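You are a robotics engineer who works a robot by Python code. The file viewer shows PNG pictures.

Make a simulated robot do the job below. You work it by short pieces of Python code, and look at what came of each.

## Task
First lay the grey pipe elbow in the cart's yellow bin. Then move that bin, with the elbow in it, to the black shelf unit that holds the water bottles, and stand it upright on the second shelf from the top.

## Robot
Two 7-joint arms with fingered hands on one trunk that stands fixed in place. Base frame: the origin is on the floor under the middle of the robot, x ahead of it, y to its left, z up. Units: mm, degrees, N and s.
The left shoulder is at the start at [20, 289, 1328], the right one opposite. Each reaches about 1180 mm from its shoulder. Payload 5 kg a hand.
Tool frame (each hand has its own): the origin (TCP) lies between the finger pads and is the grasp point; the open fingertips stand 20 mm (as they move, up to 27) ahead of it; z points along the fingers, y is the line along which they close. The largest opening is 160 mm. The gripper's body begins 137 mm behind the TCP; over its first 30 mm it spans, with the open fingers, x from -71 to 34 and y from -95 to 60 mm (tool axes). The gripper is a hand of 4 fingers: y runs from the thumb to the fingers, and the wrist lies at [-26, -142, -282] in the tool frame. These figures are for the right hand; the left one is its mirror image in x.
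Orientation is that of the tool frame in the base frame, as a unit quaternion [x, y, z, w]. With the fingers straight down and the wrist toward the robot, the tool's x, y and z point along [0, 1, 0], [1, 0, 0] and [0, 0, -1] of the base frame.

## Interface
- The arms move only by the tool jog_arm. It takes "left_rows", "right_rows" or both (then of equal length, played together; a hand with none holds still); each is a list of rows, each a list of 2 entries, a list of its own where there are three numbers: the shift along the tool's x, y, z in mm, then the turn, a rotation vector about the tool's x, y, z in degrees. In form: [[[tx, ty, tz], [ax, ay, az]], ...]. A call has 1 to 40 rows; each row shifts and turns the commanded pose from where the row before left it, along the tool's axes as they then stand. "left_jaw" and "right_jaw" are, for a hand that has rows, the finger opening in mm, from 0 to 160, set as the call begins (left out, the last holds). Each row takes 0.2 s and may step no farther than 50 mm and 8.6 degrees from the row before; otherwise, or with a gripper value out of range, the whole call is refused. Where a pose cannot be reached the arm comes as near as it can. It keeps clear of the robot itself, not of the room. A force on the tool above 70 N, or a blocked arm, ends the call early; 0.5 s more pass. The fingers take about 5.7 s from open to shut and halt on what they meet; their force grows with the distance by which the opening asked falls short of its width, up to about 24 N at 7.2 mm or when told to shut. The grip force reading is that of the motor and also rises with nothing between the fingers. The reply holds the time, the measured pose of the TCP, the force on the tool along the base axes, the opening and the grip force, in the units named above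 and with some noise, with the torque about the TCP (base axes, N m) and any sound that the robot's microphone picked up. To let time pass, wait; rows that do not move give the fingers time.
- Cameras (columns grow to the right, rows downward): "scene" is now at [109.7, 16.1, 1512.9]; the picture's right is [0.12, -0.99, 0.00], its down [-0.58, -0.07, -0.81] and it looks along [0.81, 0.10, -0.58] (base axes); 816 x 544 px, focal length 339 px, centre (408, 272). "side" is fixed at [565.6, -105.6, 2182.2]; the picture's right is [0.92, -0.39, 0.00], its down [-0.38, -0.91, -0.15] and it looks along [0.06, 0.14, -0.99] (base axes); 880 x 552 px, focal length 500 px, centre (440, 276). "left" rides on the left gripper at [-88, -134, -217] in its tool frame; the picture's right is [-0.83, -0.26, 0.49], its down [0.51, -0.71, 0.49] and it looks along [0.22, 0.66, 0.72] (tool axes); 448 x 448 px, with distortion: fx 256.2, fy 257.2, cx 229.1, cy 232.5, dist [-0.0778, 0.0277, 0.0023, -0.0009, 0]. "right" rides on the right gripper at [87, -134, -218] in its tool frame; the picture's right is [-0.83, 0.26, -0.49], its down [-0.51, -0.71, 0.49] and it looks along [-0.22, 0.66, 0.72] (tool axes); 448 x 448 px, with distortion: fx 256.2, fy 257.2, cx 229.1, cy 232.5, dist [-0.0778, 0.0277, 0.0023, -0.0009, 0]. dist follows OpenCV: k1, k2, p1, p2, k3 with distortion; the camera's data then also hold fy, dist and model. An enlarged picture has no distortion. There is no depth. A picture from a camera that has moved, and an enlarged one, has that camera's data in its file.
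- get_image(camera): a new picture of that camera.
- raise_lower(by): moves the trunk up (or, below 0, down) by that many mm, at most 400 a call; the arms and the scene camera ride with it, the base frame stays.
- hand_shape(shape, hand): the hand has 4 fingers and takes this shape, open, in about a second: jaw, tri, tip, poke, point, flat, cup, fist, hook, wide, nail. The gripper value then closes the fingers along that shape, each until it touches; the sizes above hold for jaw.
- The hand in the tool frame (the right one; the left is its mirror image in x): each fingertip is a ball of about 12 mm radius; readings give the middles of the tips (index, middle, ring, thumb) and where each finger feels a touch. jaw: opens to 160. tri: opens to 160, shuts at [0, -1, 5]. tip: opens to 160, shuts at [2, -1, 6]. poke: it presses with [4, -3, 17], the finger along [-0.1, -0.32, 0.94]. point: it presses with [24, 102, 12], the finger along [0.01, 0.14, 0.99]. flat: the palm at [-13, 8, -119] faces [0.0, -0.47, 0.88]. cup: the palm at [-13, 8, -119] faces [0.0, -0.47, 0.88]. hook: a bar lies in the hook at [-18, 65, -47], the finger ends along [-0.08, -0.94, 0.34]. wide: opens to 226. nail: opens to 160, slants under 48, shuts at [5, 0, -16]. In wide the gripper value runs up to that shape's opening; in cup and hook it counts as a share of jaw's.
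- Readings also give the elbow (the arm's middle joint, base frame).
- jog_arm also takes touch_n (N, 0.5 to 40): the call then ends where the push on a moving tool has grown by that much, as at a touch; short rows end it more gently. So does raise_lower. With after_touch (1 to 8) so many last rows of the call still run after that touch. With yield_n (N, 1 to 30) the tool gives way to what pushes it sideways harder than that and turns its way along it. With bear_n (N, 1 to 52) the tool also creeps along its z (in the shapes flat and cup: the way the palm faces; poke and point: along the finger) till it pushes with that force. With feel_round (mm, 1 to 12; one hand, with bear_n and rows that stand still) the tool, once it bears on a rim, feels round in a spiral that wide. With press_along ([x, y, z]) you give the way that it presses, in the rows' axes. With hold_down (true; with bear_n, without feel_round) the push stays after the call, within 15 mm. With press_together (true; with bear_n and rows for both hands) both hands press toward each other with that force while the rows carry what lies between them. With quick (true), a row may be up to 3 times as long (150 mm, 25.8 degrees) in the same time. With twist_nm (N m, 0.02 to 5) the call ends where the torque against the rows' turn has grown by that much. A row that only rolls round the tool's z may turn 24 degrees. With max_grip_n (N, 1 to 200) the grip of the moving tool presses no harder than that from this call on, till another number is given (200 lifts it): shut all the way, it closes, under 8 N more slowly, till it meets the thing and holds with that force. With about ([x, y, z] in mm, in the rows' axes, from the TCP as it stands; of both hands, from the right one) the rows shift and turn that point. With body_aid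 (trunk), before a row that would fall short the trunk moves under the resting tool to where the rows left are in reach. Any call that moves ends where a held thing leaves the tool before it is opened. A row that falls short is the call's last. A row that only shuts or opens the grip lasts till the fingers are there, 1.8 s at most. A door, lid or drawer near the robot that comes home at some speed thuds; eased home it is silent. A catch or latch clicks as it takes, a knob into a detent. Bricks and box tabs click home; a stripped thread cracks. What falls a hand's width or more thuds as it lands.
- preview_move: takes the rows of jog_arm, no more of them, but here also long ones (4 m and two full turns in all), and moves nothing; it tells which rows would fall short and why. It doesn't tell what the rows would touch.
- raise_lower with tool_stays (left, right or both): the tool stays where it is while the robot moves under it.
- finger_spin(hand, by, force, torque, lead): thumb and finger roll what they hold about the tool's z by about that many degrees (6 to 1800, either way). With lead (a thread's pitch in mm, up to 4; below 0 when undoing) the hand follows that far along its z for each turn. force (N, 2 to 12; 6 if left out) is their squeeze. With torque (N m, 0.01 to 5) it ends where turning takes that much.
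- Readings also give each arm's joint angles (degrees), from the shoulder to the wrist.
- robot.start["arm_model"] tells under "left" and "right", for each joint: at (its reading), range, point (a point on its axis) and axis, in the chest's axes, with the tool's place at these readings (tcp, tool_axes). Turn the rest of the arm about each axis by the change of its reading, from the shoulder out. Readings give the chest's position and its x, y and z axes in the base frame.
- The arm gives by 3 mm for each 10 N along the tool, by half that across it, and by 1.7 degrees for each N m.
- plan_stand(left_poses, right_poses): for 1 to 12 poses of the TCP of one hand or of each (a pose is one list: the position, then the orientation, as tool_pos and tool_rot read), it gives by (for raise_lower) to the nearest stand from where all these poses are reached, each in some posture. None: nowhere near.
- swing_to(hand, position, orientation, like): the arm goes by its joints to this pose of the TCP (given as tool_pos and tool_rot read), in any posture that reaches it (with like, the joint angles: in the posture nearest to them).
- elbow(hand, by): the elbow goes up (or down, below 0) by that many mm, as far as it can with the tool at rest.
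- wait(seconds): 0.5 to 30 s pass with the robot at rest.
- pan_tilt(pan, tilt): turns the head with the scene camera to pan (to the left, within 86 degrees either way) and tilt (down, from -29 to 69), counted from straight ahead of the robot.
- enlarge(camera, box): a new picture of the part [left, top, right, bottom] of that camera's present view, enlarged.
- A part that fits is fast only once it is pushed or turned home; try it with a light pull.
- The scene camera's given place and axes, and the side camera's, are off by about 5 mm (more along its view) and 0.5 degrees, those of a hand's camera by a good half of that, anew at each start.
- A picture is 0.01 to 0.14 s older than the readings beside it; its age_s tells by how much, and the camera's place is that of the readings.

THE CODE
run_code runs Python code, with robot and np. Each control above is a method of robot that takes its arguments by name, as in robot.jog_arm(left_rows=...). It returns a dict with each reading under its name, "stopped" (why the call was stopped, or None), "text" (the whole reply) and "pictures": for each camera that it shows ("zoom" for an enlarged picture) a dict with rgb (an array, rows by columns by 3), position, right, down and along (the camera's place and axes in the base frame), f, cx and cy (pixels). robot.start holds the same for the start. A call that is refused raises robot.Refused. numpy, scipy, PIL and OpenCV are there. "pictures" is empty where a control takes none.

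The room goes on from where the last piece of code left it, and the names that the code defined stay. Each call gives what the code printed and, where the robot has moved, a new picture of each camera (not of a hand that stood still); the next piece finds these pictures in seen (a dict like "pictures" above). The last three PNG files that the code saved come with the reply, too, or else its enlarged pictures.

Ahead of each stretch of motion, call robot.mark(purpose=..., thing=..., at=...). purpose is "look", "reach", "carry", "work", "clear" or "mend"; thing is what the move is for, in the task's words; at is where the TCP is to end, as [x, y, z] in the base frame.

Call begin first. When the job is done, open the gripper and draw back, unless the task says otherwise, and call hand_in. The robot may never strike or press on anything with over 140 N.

Request:
begin()

```text
The code runs in /workdir/runs/start0.
t: 0.0
left_tool_pos: [583.6, 591.0, 1135.6]
left_tool_rot: [0.707, 0.707, -0.001, 0.0]
left_wrist_force: [-0.1, -0.3, -1.2]
left_ft_torque: [-0.01, 0.0, -0.01]
left_finger_gap: 159.6
left_gripper_force: 0.0
left_shape: jaw
left_fingertips: [[-10.8, 90.7, 5.1], [18.9, 92.0, 6.3], [48.2, 92.9, 0.6], [-0.1, -93.4, 3.4]]
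left_joint angles: [170.7, 35.0, -23.9, 112.9, -18.8, -12.0, -23.1]
left_elbow: [112.3, 557.1, 1675.3]
right_tool_pos: [635.5, 7.0, 1223.1]
right_tool_rot: [0.707, 0.707, -0.002, 0.001]
right_wrist_force: [-0.3, -0.1, 0.5]
right_ft_torque: [0.02, 0.01, 0.01]
right_finger_gap: 159.6
right_gripper_force: 0.0
right_shape: jaw
right_fingertips: [[10.9, 90.0, 5.7], [-18.4, 92.2, 5.6], [-47.9, 92.5, 0.2], [0.3, -92.9, 2.6]]
right_joint angles: [146.3, 10.1, 49.3, 107.6, 100.0, 49.9, -93.0]
right_elbow: [287.0, -340.8, 1683.8]
trunk travel left (down, up): [-330.0, 360.0]
chest position: [9.0, 3.5, 1326.9]
chest axes: [[1.0, 0.0, -0.0062], [0.0, 1.0, -0.0033], [0.0062, 0.0033, 1.0]]
head pan, tilt: [7.0, 35.2]
at 0 s; pictures: scene, right, left, side
```

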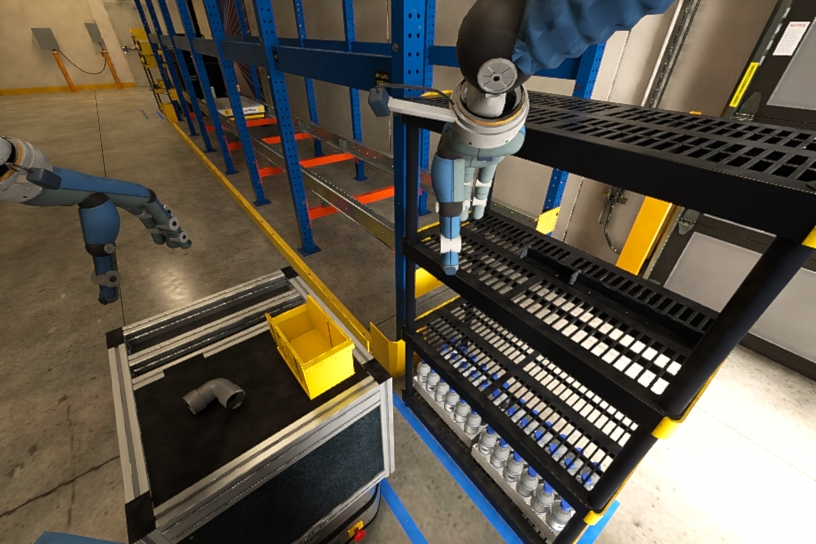

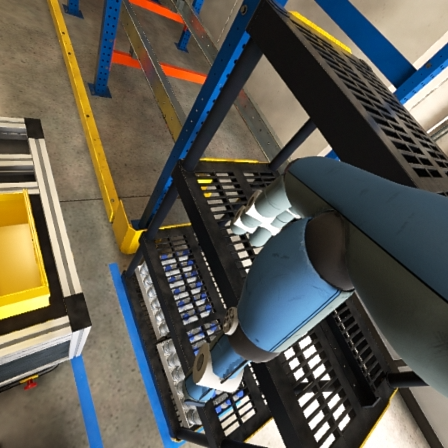

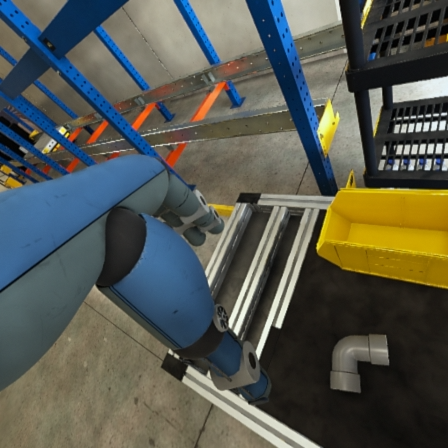

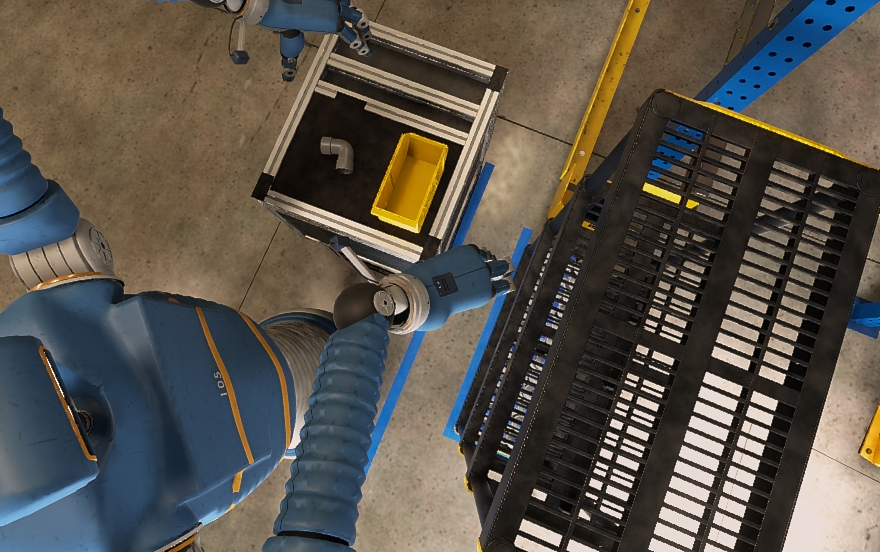

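```python
from PIL import Image
import json
S=robot.start
print({k:v for k,v in S.items() if k not in('pictures','text')})
P0=S['pictures']
for k,p in P0.items():
    print(k,{a:b for a,b in p.items() if a!='rgb'})
z1=robot.enlarge(camera='scene',box=[160,270,400,430])
z2=robot.enlarge(camera='side',box=[290,110,490,250])
print(z1.keys(), {a:b for a,b in z1['pictures']['zoom'].items() if a!='rgb'})
```

```text
{'stopped': None, 't': 0.0, 'left_tool_pos': [583.6, 591.0, 1135.6], 'left_tool_rot': [0.707, 0.707, -0.001, 0.0], 'left_wrist_force': [-0.1, -0.3, -1.2], 'left_ft_torque': [-0.01, 0.0, -0.01], 'left_finger_gap': 159.6, 'left_gripper_force': 0.0, 'left_shape': 'jaw', 'left_fingertips': [[-10.8, 90.7, 5.1], [18.9, 92.0, 6.3], [48.2, 92.9, 0.6], [-0.1, -93.4, 3.4]], 'left_joint angles': [170.7, 35.0, -23.9, 112.9, -18.8, -12.0, -23.1], 'left_elbow': [112.3, 557.1, 1675.3], 'right_tool_pos': [635.5, 7.0, 1223.1], 'right_tool_rot': [0.707, 0.707, -0.002, 0.001], 'right_wrist_force': [-0.3, -0.1, 0.5], 'right_ft_torque': [0.02, 0.01, 0.01], 'right_finger_gap': 159.6, 'right_gripper_force': 0.0, 'right_shape': 'jaw', 'right_fingertips': [[10.9, 90.0, 5.7], [-18.4, 92.2, 5.6], [-47.9, 92.5, 0.2], [0.3, -92.9, 2.6]], 'right_joint angles': [146.3, 10.1, 49.3, 107.6, 100.0, 49.9, -93.0], 'right_elbow': [287.0, -340.8, 1683.8], 'trunk travel left (down, up)': [-330.0, 360.0], 'chest position': [9.0, 3.5, 1326.9], 'chest axes': [[1.0, 0.0, -0.0062], [0.0, 1.0, -0.0033], [0.0062, 0.0033, 1.0]], 'head pan, tilt': [7.0, 35.2], 'arm_model': {'left': {'at': [170.71, 34.99, -23.93, 112.87, -18.76, -12.04, -23.06], 'range': [[-66.0, 170.0], [-23.0, 147.0], [-147.0, 147.0], [2.0, 144.0], [-164.0, 164.0], [-115.0, 115.0], [-172.0, 172.0]], 'point': [[11.8, 203.9, 1.7], [11.8, 284.7, 1.9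], [28.9, 361.3, 110.8], [98.7, 551.6, 351.8], [213.4, 585.6, 286.0], [423.8, 609.5, 101.6], [457.3, 609.8, 58.1]], 'axis': [[0.0, -1.0, -0.0033], [-0.9879, -0.0005, 0.1554], [-0.1273, -0.5708, -0.8111], [-0.4821, 0.7503, -0.4524], [-0.7493, -0.0854, 0.6568], [0.3105, -0.9212, 0.2344], [-0.6108, -0.0044, 0.7918]], 'slides': [False, False, False, False, False, False, False], 'tcp': [569.4, 584.7, -178.8], 'tool_axes': [[-0.0004, 1.0, 0.0053], [0.9999, 0.0004, 0.0113], [0.0113, 0.0053, -0.9999]]}, 'right': {'at': [146.3, 10.07, 49.33, 107.56, 100.0, 49.87, -93.0], 'range': [[-66.0, 170.0], [-23.0, 147.0], [-147.0, 147.0], [2.0, 144.0], [-164.0, 164.0], [-115.0, 115.0], [-172.0, 172.0]], 'point': [[11.8, -212.6, 0.3], [11.8, -293.4, 0.1], [84.4, -317.2, 110.3], [275.2, -346.9, 359.1], [355.7, -243.7, 320.1], [475.1, -28.6, 184.9], [508.7, -28.4, 141.4]], 'axis': [[0.0, -1.0, -0.0033], [0.8354, 0.0018, -0.5497], [0.5412, -0.1776, 0.8219], [-0.5709, 0.64, 0.5142], [0.4253, 0.7663, -0.4816], [-0.7908, 0.0558, -0.6096], [0.6107, 0.0045, -0.7918]], 'slides': [False, False, False, False, False, False, False], 'tcp': [620.7, -0.7, -95.3], 'tool_axes': [[-0.0001, 1.0, 0.0056], [0.9999, 0.0, 0.0112], [0.0112, 0.0056, -0.9999]]}}}
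scene {'position': array([ 109.7,   16.1, 1512.9]), 'right': array([ 0.1224, -0.9925,  0.0025]), 'down': array([-0.5766, -0.0731, -0.8138]), 'along': array([ 0.8078,  0.0982, -0.5812]), 'f': 338.7, 'cx': 408.0, 'cy': 272.0, 'age_s': 0.021}
right {'position': array([ 502.1,   95.2, 1442. ]), 'right': array([ 0.2597, -0.834 ,  0.4868]), 'down': array([-0.7099, -0.5066, -0.4892]), 'along': array([ 0.6547, -0.2186, -0.7236]), 'f': 256.2, 'cx': 229.1, 'cy': 232.5, 'fy': 257.2, 'dist': array([-0.0778,  0.0277,  0.0023, -0.0009,  0.    ]), 'model': 'radial', 'age_s': 0.044}
left {'position': array([ 449.8,  504.6, 1354.2]), 'right': array([-0.2581, -0.8355, -0.485 ]), 'down': array([-0.7104,  0.5045, -0.4909]), 'along': array([ 0.6548,  0.2179, -0.7237]), 'f': 256.2, 'cx': 229.1, 'cy': 232.5, 'fy': 257.2, 'dist': array([-0.0778,  0.0277,  0.0023, -0.0009,  0.    ]), 'model': 'radial', 'age_s': 0.049}
side {'position': array([ 565.6, -105.6, 2182.2]), 'right': array([ 0.9216, -0.3882,  0.    ]), 'down': array([-0.3837, -0.9109, -0.1519]), 'along': array([ 0.059 ,  0.14  , -0.9884]), 'f': 500.5, 'cx': 440.0, 'cy': 276.0, 'age_s': 0.1}
dict_keys(['stopped', 'text', '3.40 times; it has an f, cx and cy of its own', 'pictures']) {'position': array([ 109.7,   16.1, 1512.9]), 'right': array([ 0.1224, -0.9925,  0.0025]), 'down': array([-0.5766, -0.0731, -0.8138]), 'along': array([ 0.8078,  0.0982, -0.5812]), 'f': 1151.4, 'cx': 843.2, 'cy': 6.8, 'age_s': 0.021}
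at 0 s; pictures: 002_zoom.png, 003_zoom.png
```

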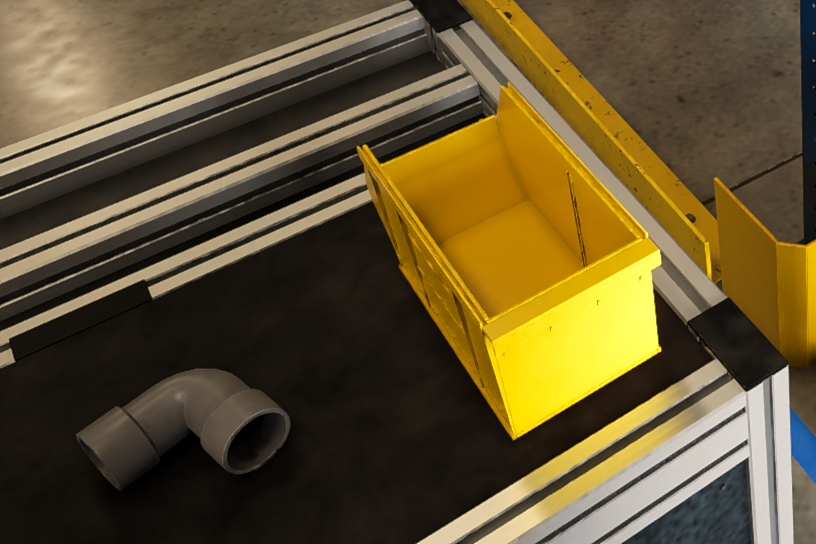

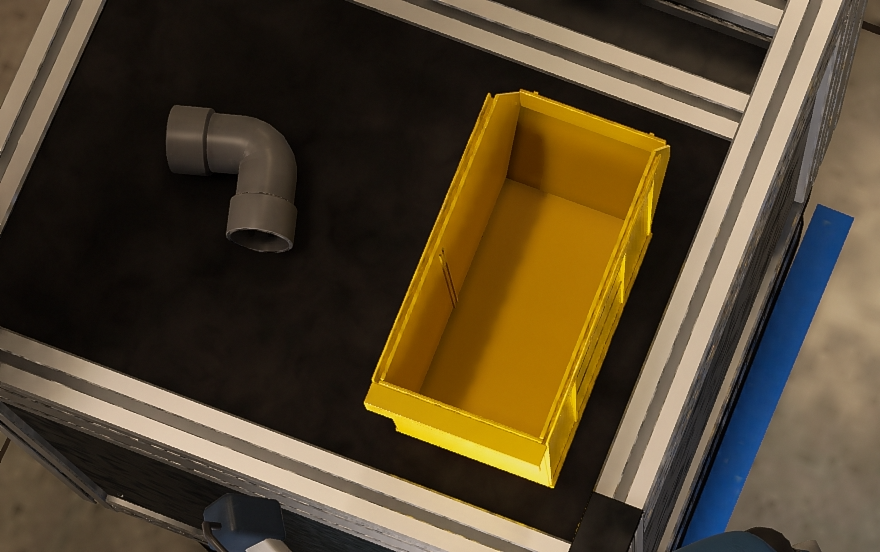

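```python
import cv2
from scipy.spatial.transform import Rotation as Rot
np.set_printoptions(precision=1,suppress=True)
def ray(p,u,v):
    if 'dist' in p and p.get('dist') is not None:
        K=np.array([[p['f'],0,p['cx']],[0,p.get('fy',p['f']),p['cy']],[0,0,1]])
        x,y=cv2.undistortPoints(np.array([[[u,v]]],float),K,np.array(p['dist'],float))[0,0]
    else:
        x=(u-p['cx'])/p['f'];y=(v-p['cy'])/p['f']
    d=np.array(p['along'])+x*np.array(p['right'])+y*np.array(p['down'])
    return np.array(p['position'],float),d/np.linalg.norm(d)
def tri(*obs):
    A=np.zeros((3,3));b=np.zeros(3);rs=[]
    for p,u,v in obs:
        o,d=ray(p,u,v);M=np.eye(3)-np.outer(d,d);A+=M;b+=M@o;rs.append((o,M))
    X=np.linalg.solve(A,b)
    return X,[round(float(np.linalg.norm(M@(X-o))),1) for o,M in rs]
def onz(p,u,v,z):
    o,d=ray(p,u,v);return o+d*(z-o[2])/d[2]
def proj(p,X):
    X=np.atleast_2d(np.array(X,float))-np.array(p['position'])
    c=np.stack([X@np.array(p['right']),X@np.array(p['down']),X@np.array(p['along'])],1)
    if 'dist' in p and p.get('dist') is not None:
        K=np.array([[p['f'],0,p['cx']],[0,p.get('fy',p['f']),p['cy']],[0,0,1]])
        return cv2.projectPoints(c,np.zeros(3),np.zeros(3),K,np.array(p['dist'],float))[0][:,0]
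    return np.stack([p['cx']+p['f']*c[:,0]/c[:,2],p['cy']+p['f']*c[:,1]/c[:,2]],1)
def zoom(c,box): return robot.enlarge(camera=c,box=box)['pictures']['zoom']
A=z1['pictures']['zoom'];B=z2['pictures']['zoom']
for n,a,b in [('rim near-left',(485,322),(373,380)),('rim near-right',(647,236),(543,441)),('rim far left',(363,146),(490,94)),('rim far right',(509,84),(668,146)),('bottom near-left',(514,438),(397,430)),('bottom near-right',(660,350),(553,487)),('lip left',(491,339),(365,404)),('floor far right',(527,200),(624,220)),('elbow mouth',(258,441),(260,238)),('cart corner',(747,391),(572,545)),('cartc2',(688,323),(595,492)),('cartc3',(730,297),(643,509))]:
    print(n,*tri((A,*a),(B,*b)))
C=zoom('scene',[390,60,816,344]);D=zoom('scene',[390,260,816,544]);E=zoom('left',[300,170,448,420])
```

```text
rim near-left [552.4 301.4 931.1] [5.1, 5.1]
rim near-right [639.  220.5 928.2] [5.4, 5.4]
rim far left [698.6 454.3 930. ] [6.3, 6.3]
rim far right [795.8 378.9 918.5] [6.0, 6.0]
bottom near-left [552.8 302.2 807.6] [3.8, 3.8]
bottom near-right [639.6 221.  805. ] [3.5, 3.5]
lip left [541.1 291.  929.7] [2.9, 2.9]
floor far right [762.5 372.2 822. ] [10.4, 10.4]
elbow mouth [516.1 464.7 827.9] [5.1, 5.1]
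cart corner [636.5 169.  774.8] [17.1, 17.1]
cartc2 [665.7 205.7 806.3] [3.5, 3.5]
cartc3 [692.1 179.3 809.4] [4.4, 4.4]
at 0 s; pictures: 004_zoom.png, 005_zoom.png, 006_zoom.png
```

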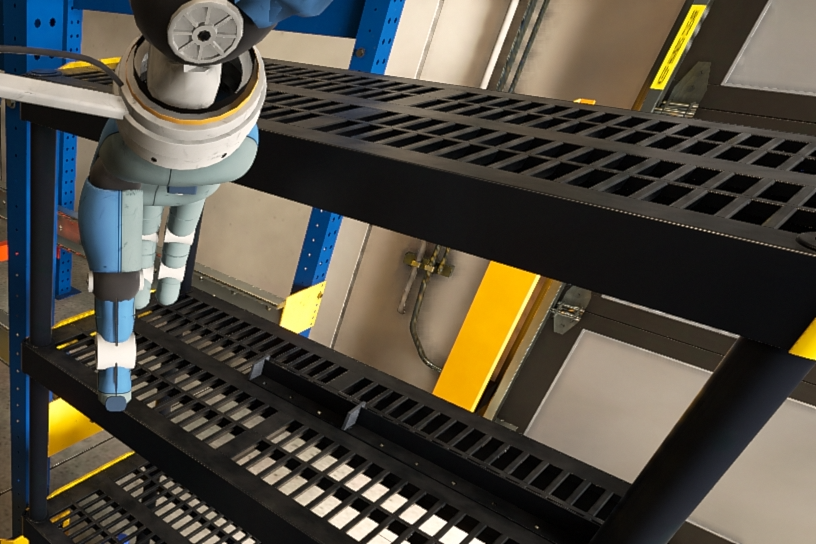

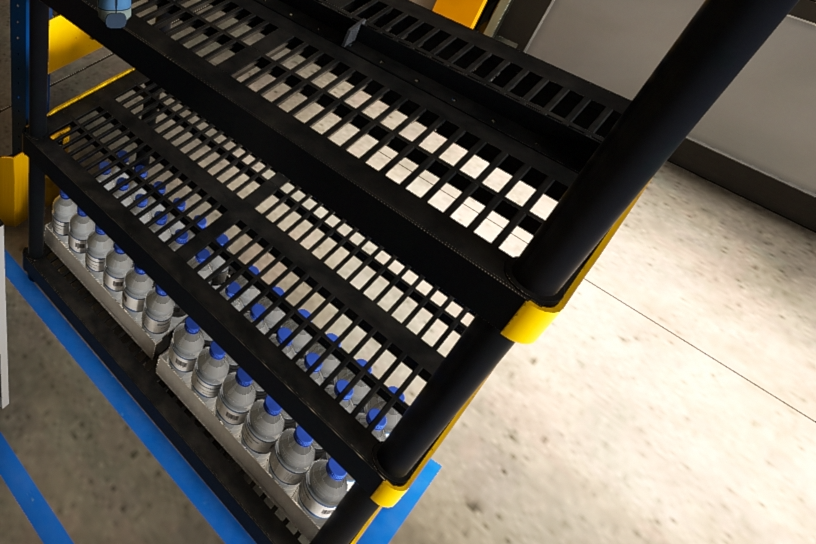

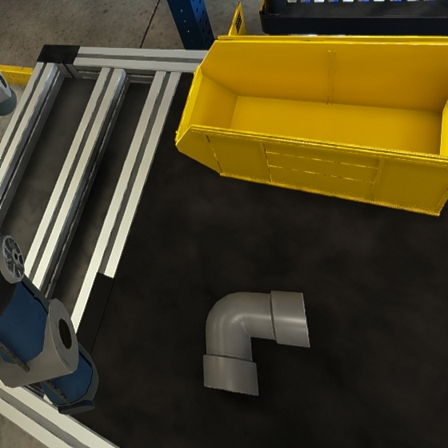

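```python
def save(p,name,g=1.0,s=1):
    a=(255*(p['rgb']/255.)**g).astype(np.uint8)
    if s!=1: a=cv2.resize(a,None,fx=s,fy=s,interpolation=cv2.INTER_CUBIC)
    Image.fromarray(a).save(name)
F=zoom('scene',[395,180,635,340]);G=zoom('scene',[520,240,820-4,440]);H=zoom('side',[430,80,880,552])
save(F,'a.png',.5);save(G,'b.png',.5);save(H,'c.png',.55)
```

```text
at 0 s; pictures: a.png, b.png, c.png
```

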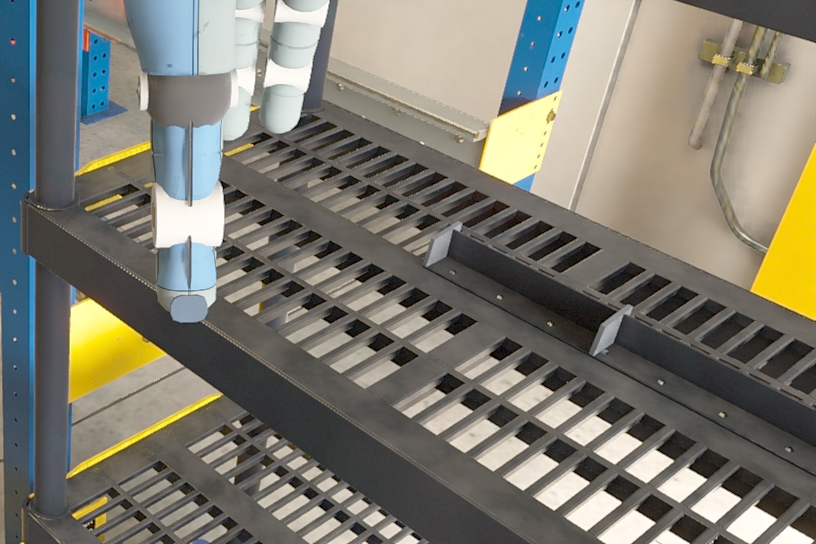

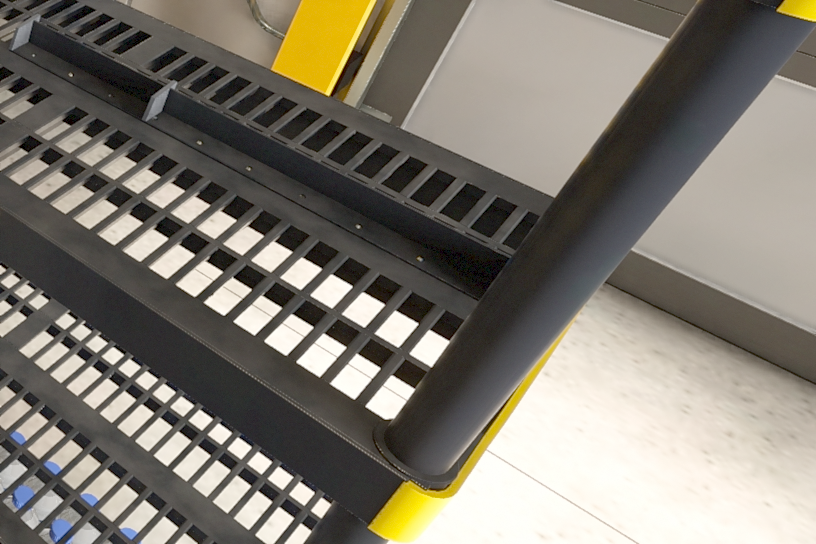

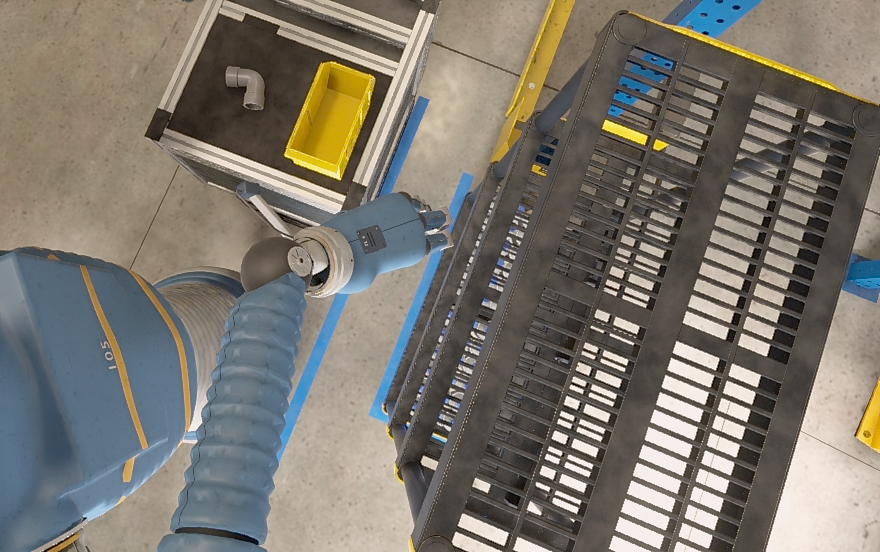

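```python
I=zoom('side',[520,70,760,250]);J=zoom('side',[430,400,670,552]);K=zoom('right',[130,120,330,320])
save(I,'a.png',.5);save(J,'b.png',.5);save(K,'c.png',.5,2)
```

```text
at 0 s; pictures: a.png, b.png, c.png
```

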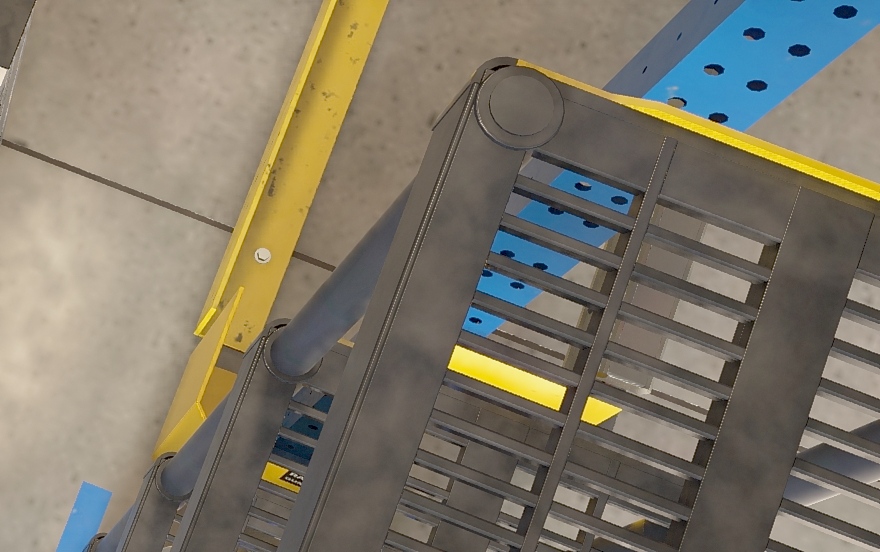

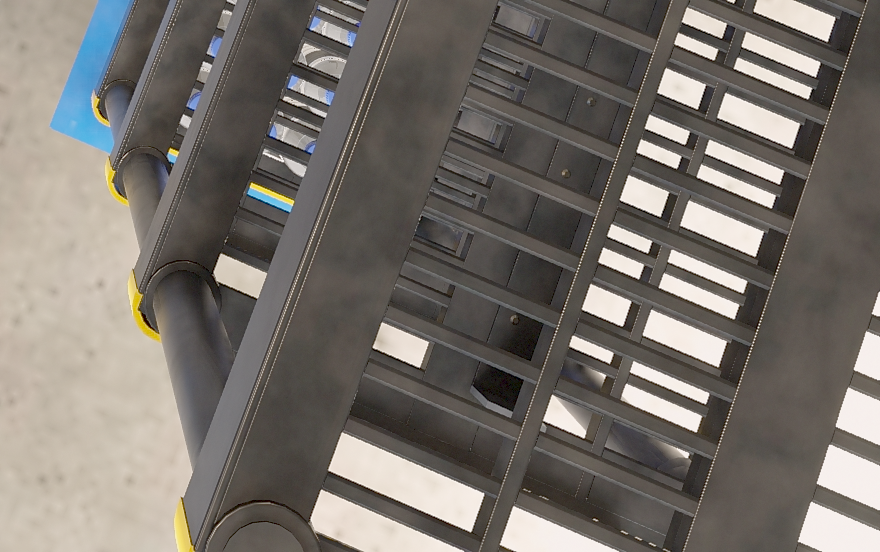

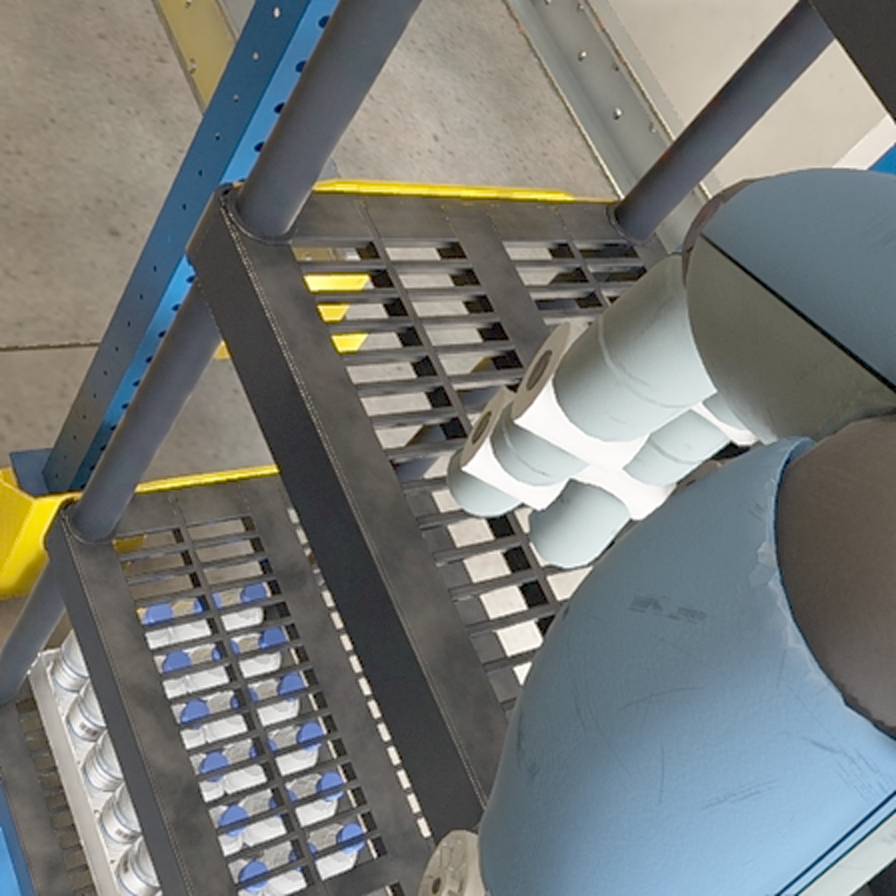

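```python
print('2nd FL post',*tri((F,55,200),(I,293,353),(K,265/2,212/2)))
print('2nd FL post',*tri((F,55,200),(I,293,353)))
print('2nd FR post',*tri((G,422,445),(J,182,297)))
print('2nd BL post',*tri((F,308,105),(K,636/2,220/2)))
print('3rd FL post',*tri((F,50,508),(I,178,477),(K,94/2,523/2)))
print('3rd FR post',*tri((D,398,463),(J,143,174)))
for z in (1300,1350,1400,1450):
    print(z,onz(I,520,105,z),onz(J,262,560,z),onz(H,868,120,z))
```

```text
2nd FL post [1091.2  130.2  946. ] [5.5, 5.3, 0.9]
2nd FL post [1091.3  130.3  945.2] [5.4, 5.4]
2nd FR post [ 532.5 -416.9  956.6] [2.9, 2.9]
2nd BL post [1406.9 -144.   914.3] [0.0, 0.0]
3rd FL post [1091.4  132.4  520. ] [4.7, 6.3, 1.9]
3rd FR post [ 530.4 -417.7  536.2] [4.5, 4.5]
1300 [1137.5  155.6 1300. ] [ 531.1 -445.8 1300. ] [1412.8 -127.1 1300. ]
1350 [1105.1  140.8 1350. ] [ 533.  -426.5 1350. ] [1364.8 -125.9 1350. ]
1400 [1072.7  126.  1400. ] [ 535.  -407.2 1400. ] [1316.8 -124.7 1400. ]
1450 [1040.3  111.2 1450. ] [ 537.  -387.9 1450. ] [1268.8 -123.4 1450. ]
at 0 s; pictures: none, as the robot has not moved
```

```python
E1=zoom('side',[300,125,390,185]);E2=zoom('left',[320,322,400,402]);E3=zoom('scene',[165,362,265,430])
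save(E1,'a.png',.6);save(E2,'b.png',.6,2);save(E3,'c.png',.6)
```

```text
at 0 s; pictures: a.png, b.png, c.png
```

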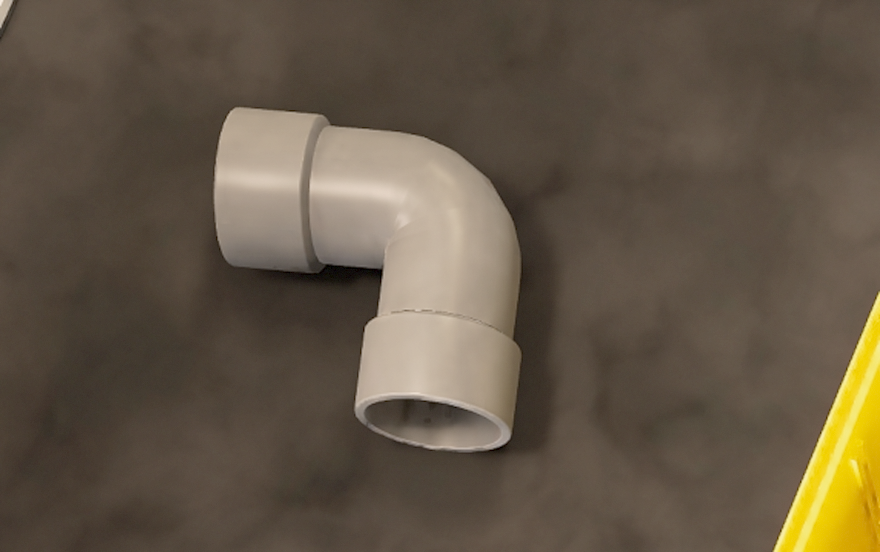

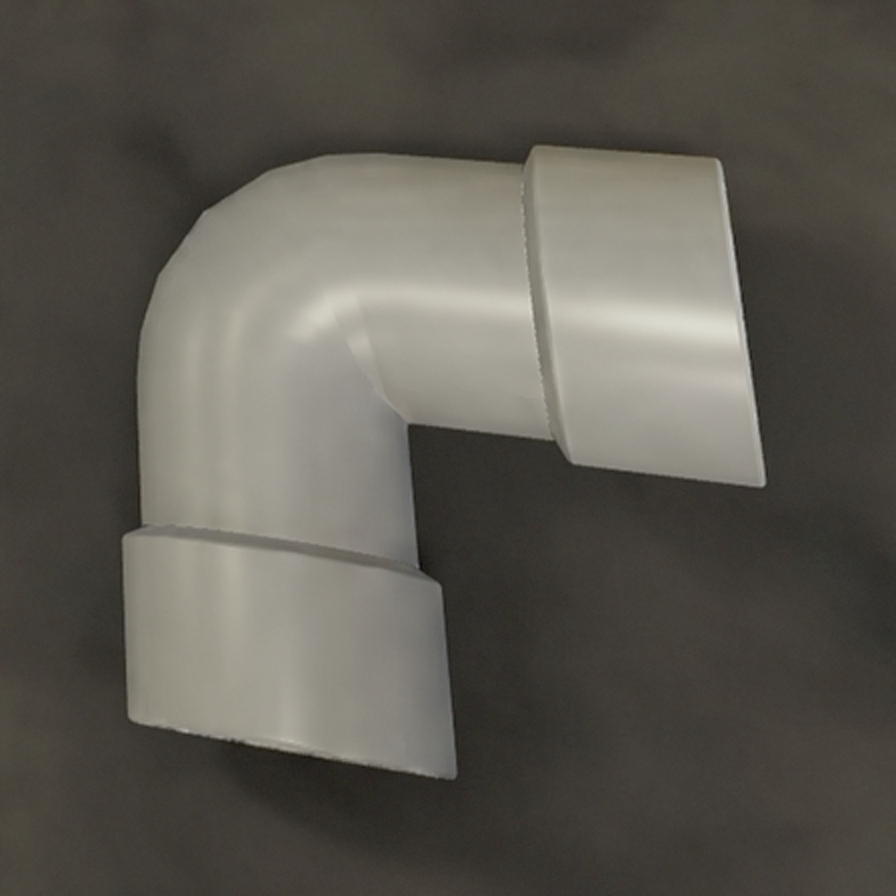

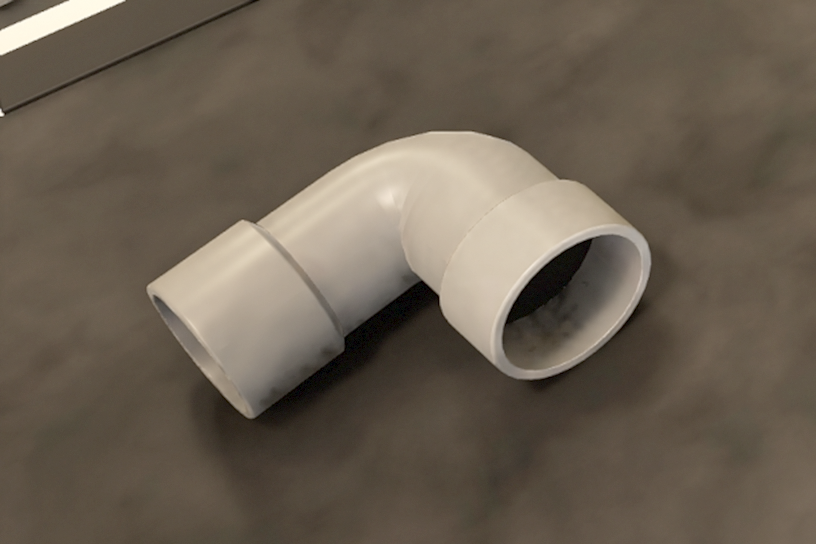

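```python
B1=zoom('side',[330,125,490,240]);B2=zoom('left',[310,170,448,308]);B3=zoom('scene',[230,290,400,404])
save(B1,'a.png',.9);save(B2,'b.png',.9,2);save(B3,'c.png',.9)
```

```text
at 0 s; pictures: a.png, b.png, c.png
```

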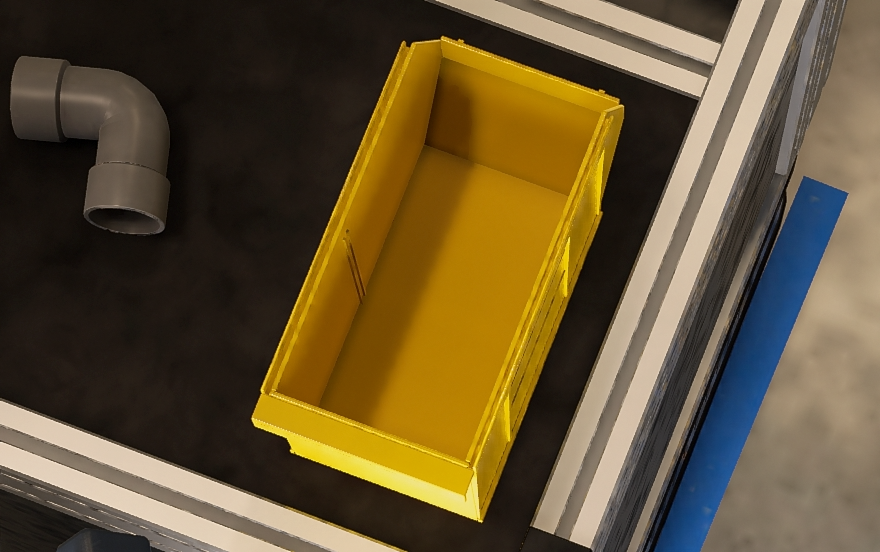

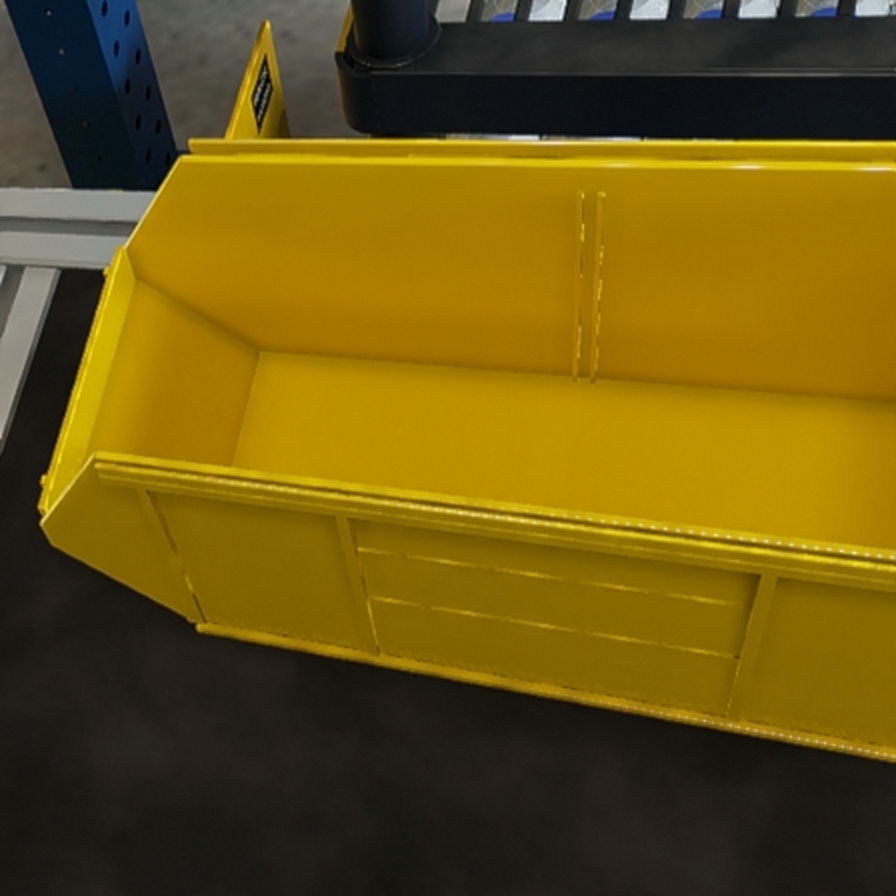

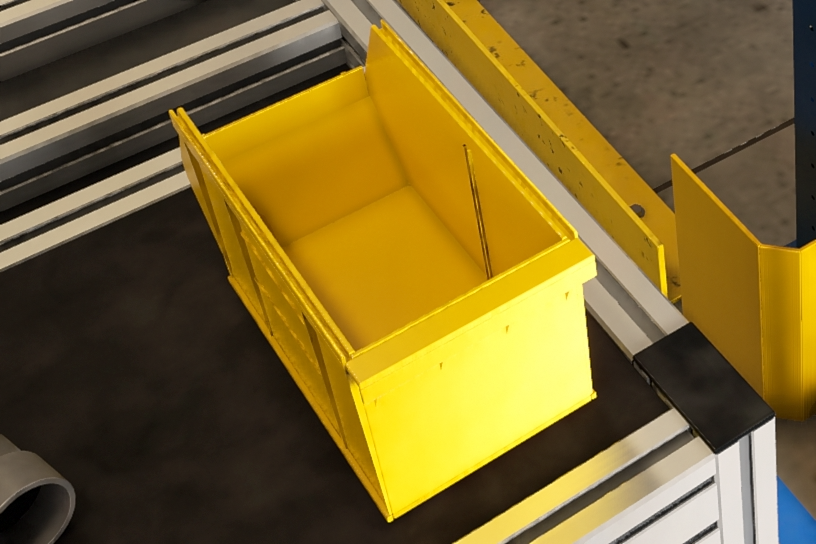

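```python
H1=zoom('scene',[0,125,270,310]);H2=zoom('side',[310,220,530,350]);B4=zoom('right',[0,180,160,340])
save(H1,'a.png',.7);save(H2,'b.png',.7);save(B4,'c.png',.9,2)
```

```text
at 0 s; pictures: a.png, b.png, c.png
```

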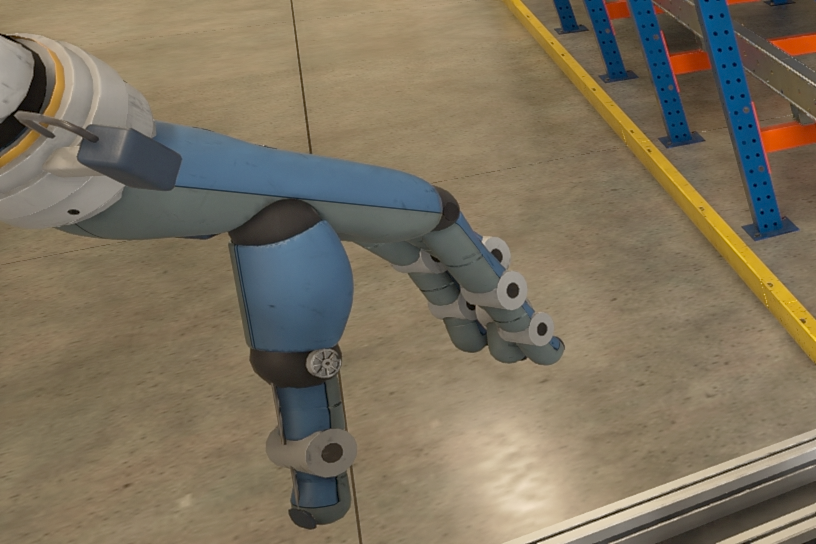

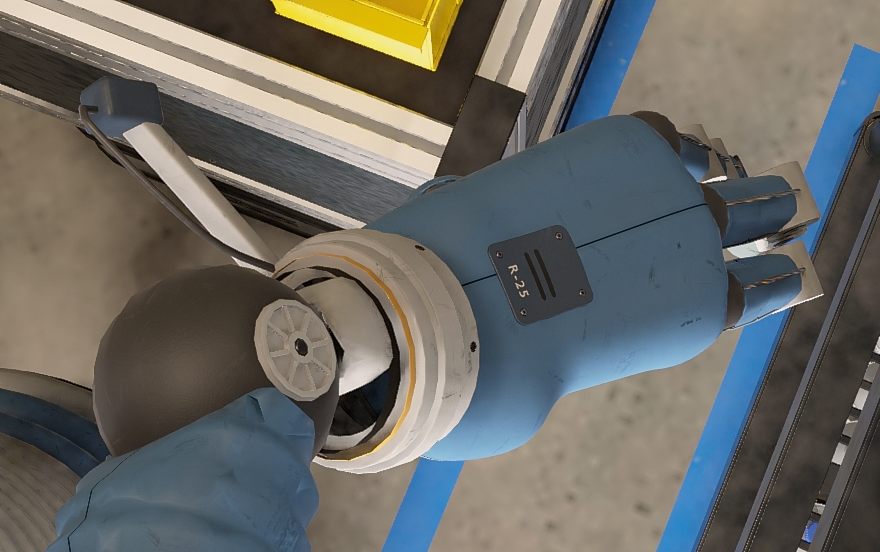

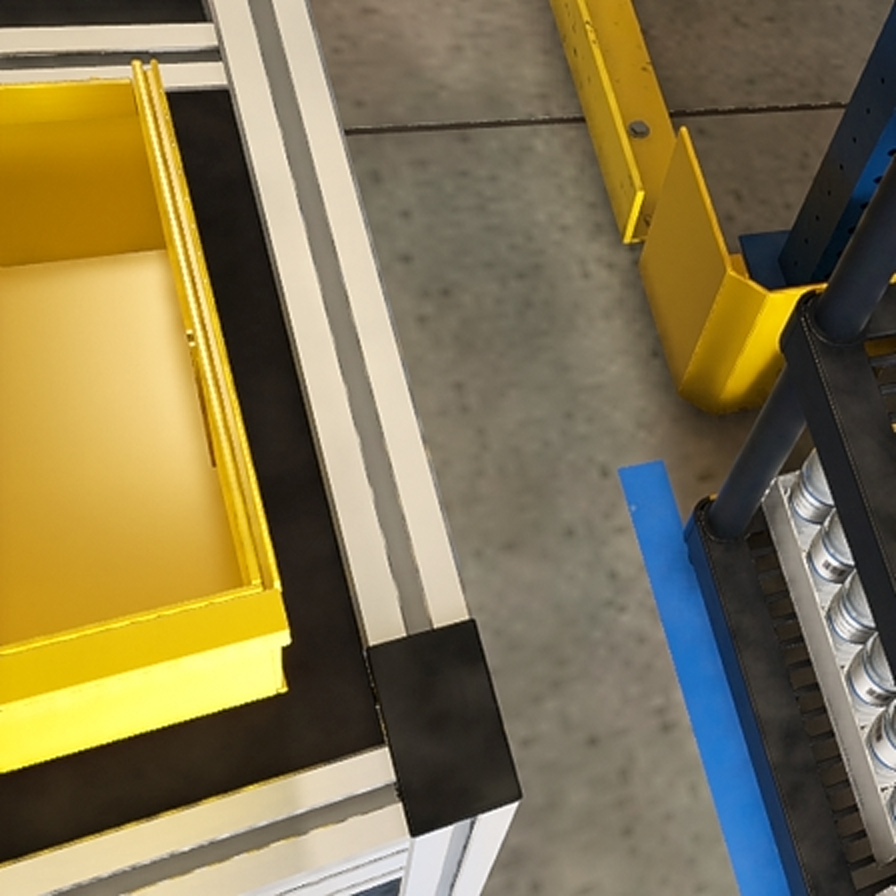

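```python
from scipy.optimize import least_squares
def h(p,u,v): return (p,u/2,v/2)
cam={id(B1):'side',id(E1):'side',id(I):'side',id(J):'side',id(H):'side',id(H2):'side',id(B):'side',id(B2):'left',id(E2):'left',id(E):'left',id(B3):'scene',id(E3):'scene',id(F):'scene',id(G):'scene',id(D):'scene',id(C):'scene',id(A):'scene',id(H1):'scene',id(B4):'right',id(K):'right'}
pts={
'rimFL':[(B1,403,42),h(B2,97,462),(B3,171,111)],
'rimFRo':[h(B2,190,141),(B3,384,21),h(B4,153,62),(B1,612,114)],
'rimFRi':[h(B2,179,157),(B3,374,26),h(B4,136,62),(B1,604,112)],
'flipR':[(B1,623,105),h(B2,122,248),(B3,364,67)],
'flipL':[(B1,442,38),h(B2,42,520)],
'floorFR':[h(B2,260,351),(B3,409,184)],
'botNR':[(B1,481,521),(B3,595,396),h(B4,286,690)],
'botNL':[(B1,291,451),(B3,390,521)],
'lipNL':[(B1,252,418),(B3,359,381)],
'lipNR':[(B1,464,494),(B3,595,256),h(B4,289,628)],
'cap1':[(B3,632,358),(B1,531,527),h(B4,368,647)],
'cap2':[(B3,691,322),(B1,592,549),h(B4,473,619)],
'cap3':[(B3,775,416),h(B4,521,797)],
'cap4':[(B3,716,454),h(B4,412,836)],
'guard':[(B3,672,154),h(B4,683,128),h(B2,266,20),(I,242,288)],
'botFL':[h(B2,197,630),(B3,229,279)],
'mouth':[(E1,433,422),(E3,573,302),h(E2,742,322)],
'bolt':[h(B4,638,128),(I,262,256),(B3,637,211)],
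'slot':[h(B2,591,193),(B3,467,147),h(B4,191,338)],
'p2FL':[(F,55,200),(I,293,353),h(K,265,212)],
'p2FR':[(G,422,445),(J,182,297)],
'p3FL':[(F,50,508),(I,178,477),h(K,94,523),h(B4,838,322),h(B2,390,42)],
'p3FR':[(D,398,463),(J,143,174)],
}
cn=['scene','side','left','right']
def corr(p,d):
    R=Rot.from_rotvec(np.radians(d[3:])).as_matrix()
    q=dict(p);q['position']=np.array(p['position'])+d[:3]
    for k in('right','down','along'):q[k]=R@np.array(p[k])
    return q
names=list(pts)
X0=np.array([tri(*pts[n])[0] for n in names])
def res(x):
    d=x[:24].reshape(4,6);X=x[24:].reshape(-1,3);r=[]
    for i,n in enumerate(names):
        for p,u,v in pts[n]:
            q=corr(p,d[cn.index(cam[id(p)])])
            r+=list((proj(q,X[i])[0]-[u,v])/p['f']/(0.003 if n[0]=='p' else 0.0012))
    for j,c in enumerate(cn):
        s=1 if j<2 else .55
        r+=list(d[j,:3]/(4*s))+list(d[j,3:]/(.35*s))
    return np.array(r)
sol=least_squares(res,np.r_[np.zeros(24),X0.ravel()],loss='soft_l1')
dC=dict(zip(cn,sol.x[:24].reshape(4,6)));PX=dict(zip(names,sol.x[24:].reshape(-1,3)))
for c in cn:print(c,np.round(dC[c],2).tolist())
def cc(p,c=None): return corr(p,dC[c or cam[id(p)]])
for n in names:print(n,PX[n],tri(*[(cc(p),u,v) for p,u,v in pts[n]])[1])
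```

```text
scene [-5.66, 2.7, -0.67, -0.14, -0.1, 0.39]
side [2.85, -1.58, 0.37, -0.07, 0.04, 0.03]
left [-0.94, -2.27, -0.53, 0.04, -0.09, -0.01]
right [1.35, 1.7, 0.63, 0.04, 0.04, -0.12]
rimFL [699.6 463.1 919.3] [0.3, 0.4, 0.3]
rimFRo [790.7 379.6 916.7] [0.2, 0.9, 0.1, 0.9]
rimFRi [788.9 384.7 914.1] [1.1, 0.4, 0.4, 1.2]
flipR [807.7 406.8 860.8] [1.9, 1.3, 1.8]
flipL [726.3 483.7 856.7] [0.8, 0.8]
floorFR [779.7 378.8 796. ] [0.0, 0.0]
botNR [641.9 224.4 793.6] [0.4, 0.4, 0.3]
botNL [553.5 306.8 794.4] [0.3, 0.3]
lipNL [542.  295.9 918.8] [0.3, 0.3]
lipNR [633.1 212.1 914.3] [0.6, 0.5, 0.4]
cap1 [667.9 209.8 795.6] [0.9, 0.9, 0.5]
cap2 [694.5 182.7 798.3] [0.5, 0.6, 0.2]
cap3 [640.7 126.2 795.3] [0.0, 0.0]
cap4 [612.6 152.8 796.1] [0.2, 0.2]
guard [1064.8  277.4  670.8] [66.9, 27.6, 71.6, 88.6]
botFL [693.  456.3 793.9] [0.4, 0.4]
mouth [514.  468.8 818.4] [0.6, 0.2, 0.5]
bolt [1511.4  469.6   12.9] [1.5, 1.8, 0.3]
slot [709.  303.5 903.6] [0.3, 0.1, 0.4]
p2FL [1095.1  132.3  943.1] [2.2, 0.9, 2.8]
p2FR [ 535.1 -420.6  950.8] [1.0, 1.0]
p3FL [1101.8  135.1  502.4] [1.4, 2.1, 3.0, 2.5, 2.3]
p3FR [ 532.4 -422.9  526.7] [2.4, 2.4]
at 0 s; pictures: none, as the robot has not moved
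```

```python
pts['guard']=[(B3,672,154),h(B4,683,128),(I,242,288)]
X0=np.array([tri(*pts[n])[0] for n in names])
sol=least_squares(res,np.r_[np.zeros(24),X0.ravel()],loss='soft_l1')
dC=dict(zip(cn,sol.x[:24].reshape(4,6)));PX=dict(zip(names,sol.x[24:].reshape(-1,3)))
for c in cn:print(c,np.round(dC[c],2).tolist())
for n in names:print(n,PX[n],tri(*[(cc(p),u,v) for p,u,v in pts[n]])[1])
zc=PX['mouth'][2]
print('elbow side');
for uv in [(237,107),(227,264),(327,117),(316,273),(356,411),(511,437),(367,322),(521,350),(384,268),(478,168)]: print(uv,onz(cc(E1),*uv,zc))
print('elbow left')
for uv in [(130,718),(456,778),(123,537),(441,585),(766,486),(720,159),(572,461),(536,146),(408,422),(205,210),(523,165),(553,440)]: print(uv,onz(cc(E2),uv[0]/2,uv[1]/2,zc))
# hand profile (left), on plane tool x=-15
RL=Rot.from_quat(S['left_tool_rot']).as_matrix();pL=np.array(S['left_tool_pos'])
def ontool(p,u,v,R,t,ax,val):
    o,d=ray(p,u,v);o=R.T@(o-t);d=R.T@d;return o+d*(val-o[ax])/d[ax]
print(proj(cc(H1),[pL+RL@np.array(t) for t in S['left_fingertips']]))
for n,uv,x in [('idx knuckle',(440,212),-20),('pip',(512,291),-30),('dip',(541,329),-26),('thumb ip',(332,452),-18),('thumb mcp',(322,362),-20),('thumb bulge in',(353,290),-10),('thumb bulge out',(238,300),0),('thumb root',(325,225),-15),('palm',(370,241),-10),('palm2',(420,240),-15)]:
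    print(n,ontool(cc(H1),*uv,RL,pL,0,x))
```

```text
scene [-3.27, 2.2, 0.03, -0.1, 0.02, 0.45]
side [0.76, -2.33, 0.27, -0.03, -0.09, 0.2]
left [-0.58, -1.53, -0.25, -0.06, -0.03, -0.16]
right [1.28, 1.57, 0.16, 0.07, 0.02, -0.01]
rimFL [698.6 462.6 920.8] [0.5, 0.5, 0.5]
rimFRo [789.2 379.2 918.4] [0.2, 1.1, 0.1, 1.3]
rimFRi [787.4 384.4 915.7] [0.7, 0.5, 0.3, 0.8]
flipR [805.9 406.2 862.9] [1.3, 1.2, 1.5]
flipL [724.9 483.1 859. ] [1.1, 1.1]
floorFR [777.8 378.3 798.2] [0.2, 0.2]
botNR [641.5 224.8 794.4] [0.4, 0.5, 0.2]
botNL [553.2 306.8 795.5] [0.1, 0.1]
lipNL [541.5 295.6 920.4] [0.4, 0.4]
lipNR [632.6 212.3 915.4] [0.6, 0.5, 0.3]
cap1 [667.7 210.2 796.2] [0.9, 0.9, 0.4]
cap2 [694.3 183.3 798.8] [0.6, 0.6, 0.4]
cap3 [640.5 126.7 796. ] [0.0, 0.0]
cap4 [612.4 153.2 796.9] [0.2, 0.2]
guard [1359.4  374.8  266.8] [1.8, 0.5, 1.3]
botFL [691.8 455.7 795.9] [0.2, 0.2]
mouth [513.6 468.5 819.7] [0.3, 0.1, 0.3]
bolt [1517.8  475.     2.8] [1.3, 0.8, 0.6]
slot [707.8 303.3 905. ] [0.1, 0.1, 0.2]
p2FL [1095.9  133.8  942.1] [2.2, 1.3, 3.0]
p2FR [ 536.8 -420.3  950. ] [0.8, 0.8]
p3FL [1097.9  135.7  507.3] [1.1, 3.1, 2.4, 2.0, 0.4]
p3FR [ 534.6 -423.6  522.5] [2.6, 2.6]
elbow side
(237, 107) [494.4 588.6 819.7]
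(227, 264) [473.4 541.5 819.7]
(327, 117) [519.2 574.7 819.7]
(316, 273) [497.9 528.1 819.7]
(356, 411) [493.4 481.3 819.7]
(511, 437) [534.6 455.1 819.7]
(367, 322) [506.8 507.  819.7]
(521, 350) [547.6 480.2 819.7]
(384, 268) [518.  521.5 819.7]
(478, 168) [556.7 540.9 819.7]
elbow left
(130, 718) [495.6 584.8 819.7]
(456, 778) [473.2 542.6 819.7]
(123, 537) [519.  572.7 819.7]
(441, 585) [496.5 530.2 819.7]
(766, 486) [492.8 479.3 819.7]
(720, 159) [535.3 457.1 819.7]
(572, 461) [505.1 502.5 819.7]
(536, 146) [547.6 480.6 819.7]
(408, 422) [518.5 521.9 819.7]
(205, 210) [558.9 534.2 819.7]
(523, 165) [545.8 484.1 819.7]
(553, 440) [508.7 503.4 819.7]
[[546.4 350.8]
 [511.4 348.5]
 [473.2 338.6]
 [323.7 505.1]]
idx knuckle [ -20.    48.7 -122.3]
pip [-30.   64.9 -58.9]
dip [-26.   78.6 -21.3]
thumb ip [-18.  -85.6 -31.8]
thumb mcp [-20.  -65.3 -80.4]
thumb bulge in [ -10.   -19.9 -101.7]
thumb bulge out [   0.   -72.4 -121.9]
thumb root [ -15.   -20.  -143.1]
palm [ -10.     4.6 -121.8]
palm2 [ -15.    31.3 -110.7]
at 0 s; pictures: none, as the robot has not moved
```

```python
H3=zoom('scene',[350,120,590,280]);cam[id(H3)]='scene'
RR=Rot.from_quat(S['right_tool_rot']).as_matrix();pR=np.array(S['right_tool_pos'])
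im=(255*(H3['rgb']/255.)**.7).astype(np.uint8).copy()
def line(im,p,a,b,col,t=1):
    q=proj(p,[a,b]);cv2.line(im,tuple(np.round(q[0]).astype(int).tolist()),tuple(np.round(q[1]).astype(int).tolist()),col,t,cv2.LINE_AA)
def dot(im,p,a,col,r=3):
    q=proj(p,[a])[0];cv2.circle(im,tuple(np.round(q).astype(int).tolist()),r,col,-1,cv2.LINE_AA)
for t in S['right_fingertips']: dot(im,cc(H3),pR+RR@np.array(t),(255,0,0))
for y,col in((-55,(255,0,0)),(55,(0,255,0))):
    for x in range(-80,41,10): dot(im,cc(H3),pR+RR@np.array([x,y,-92]),col,4 if x==0 else 2)
Image.fromarray(im).save('a.png')
im=(255*(H2['rgb']/255.)**.7).astype(np.uint8).copy()
for t in S['right_fingertips']: dot(im,cc(H2),pR+RR@np.array(t),(255,0,0))
for y,col in((-55,(255,0,0)),(57,(0,255,0))):
    for x in range(-80,41,10): dot(im,cc(H2),pR+RR@np.array([x,y,-92]),col,4 if x==0 else 2)
Image.fromarray(im).save('b.png')
H4=zoom('side',[220,0,400,100]);cam[id(H4)]='side'
im=(255*(H4['rgb']/255.)**.7).astype(np.uint8).copy()
for t in S['left_fingertips']: dot(im,cc(H4),pL+RL@np.array(t),(255,0,0))
Image.fromarray(im).save('c.png')
```

```text
at 0 s; pictures: a.png, b.png, c.png
```

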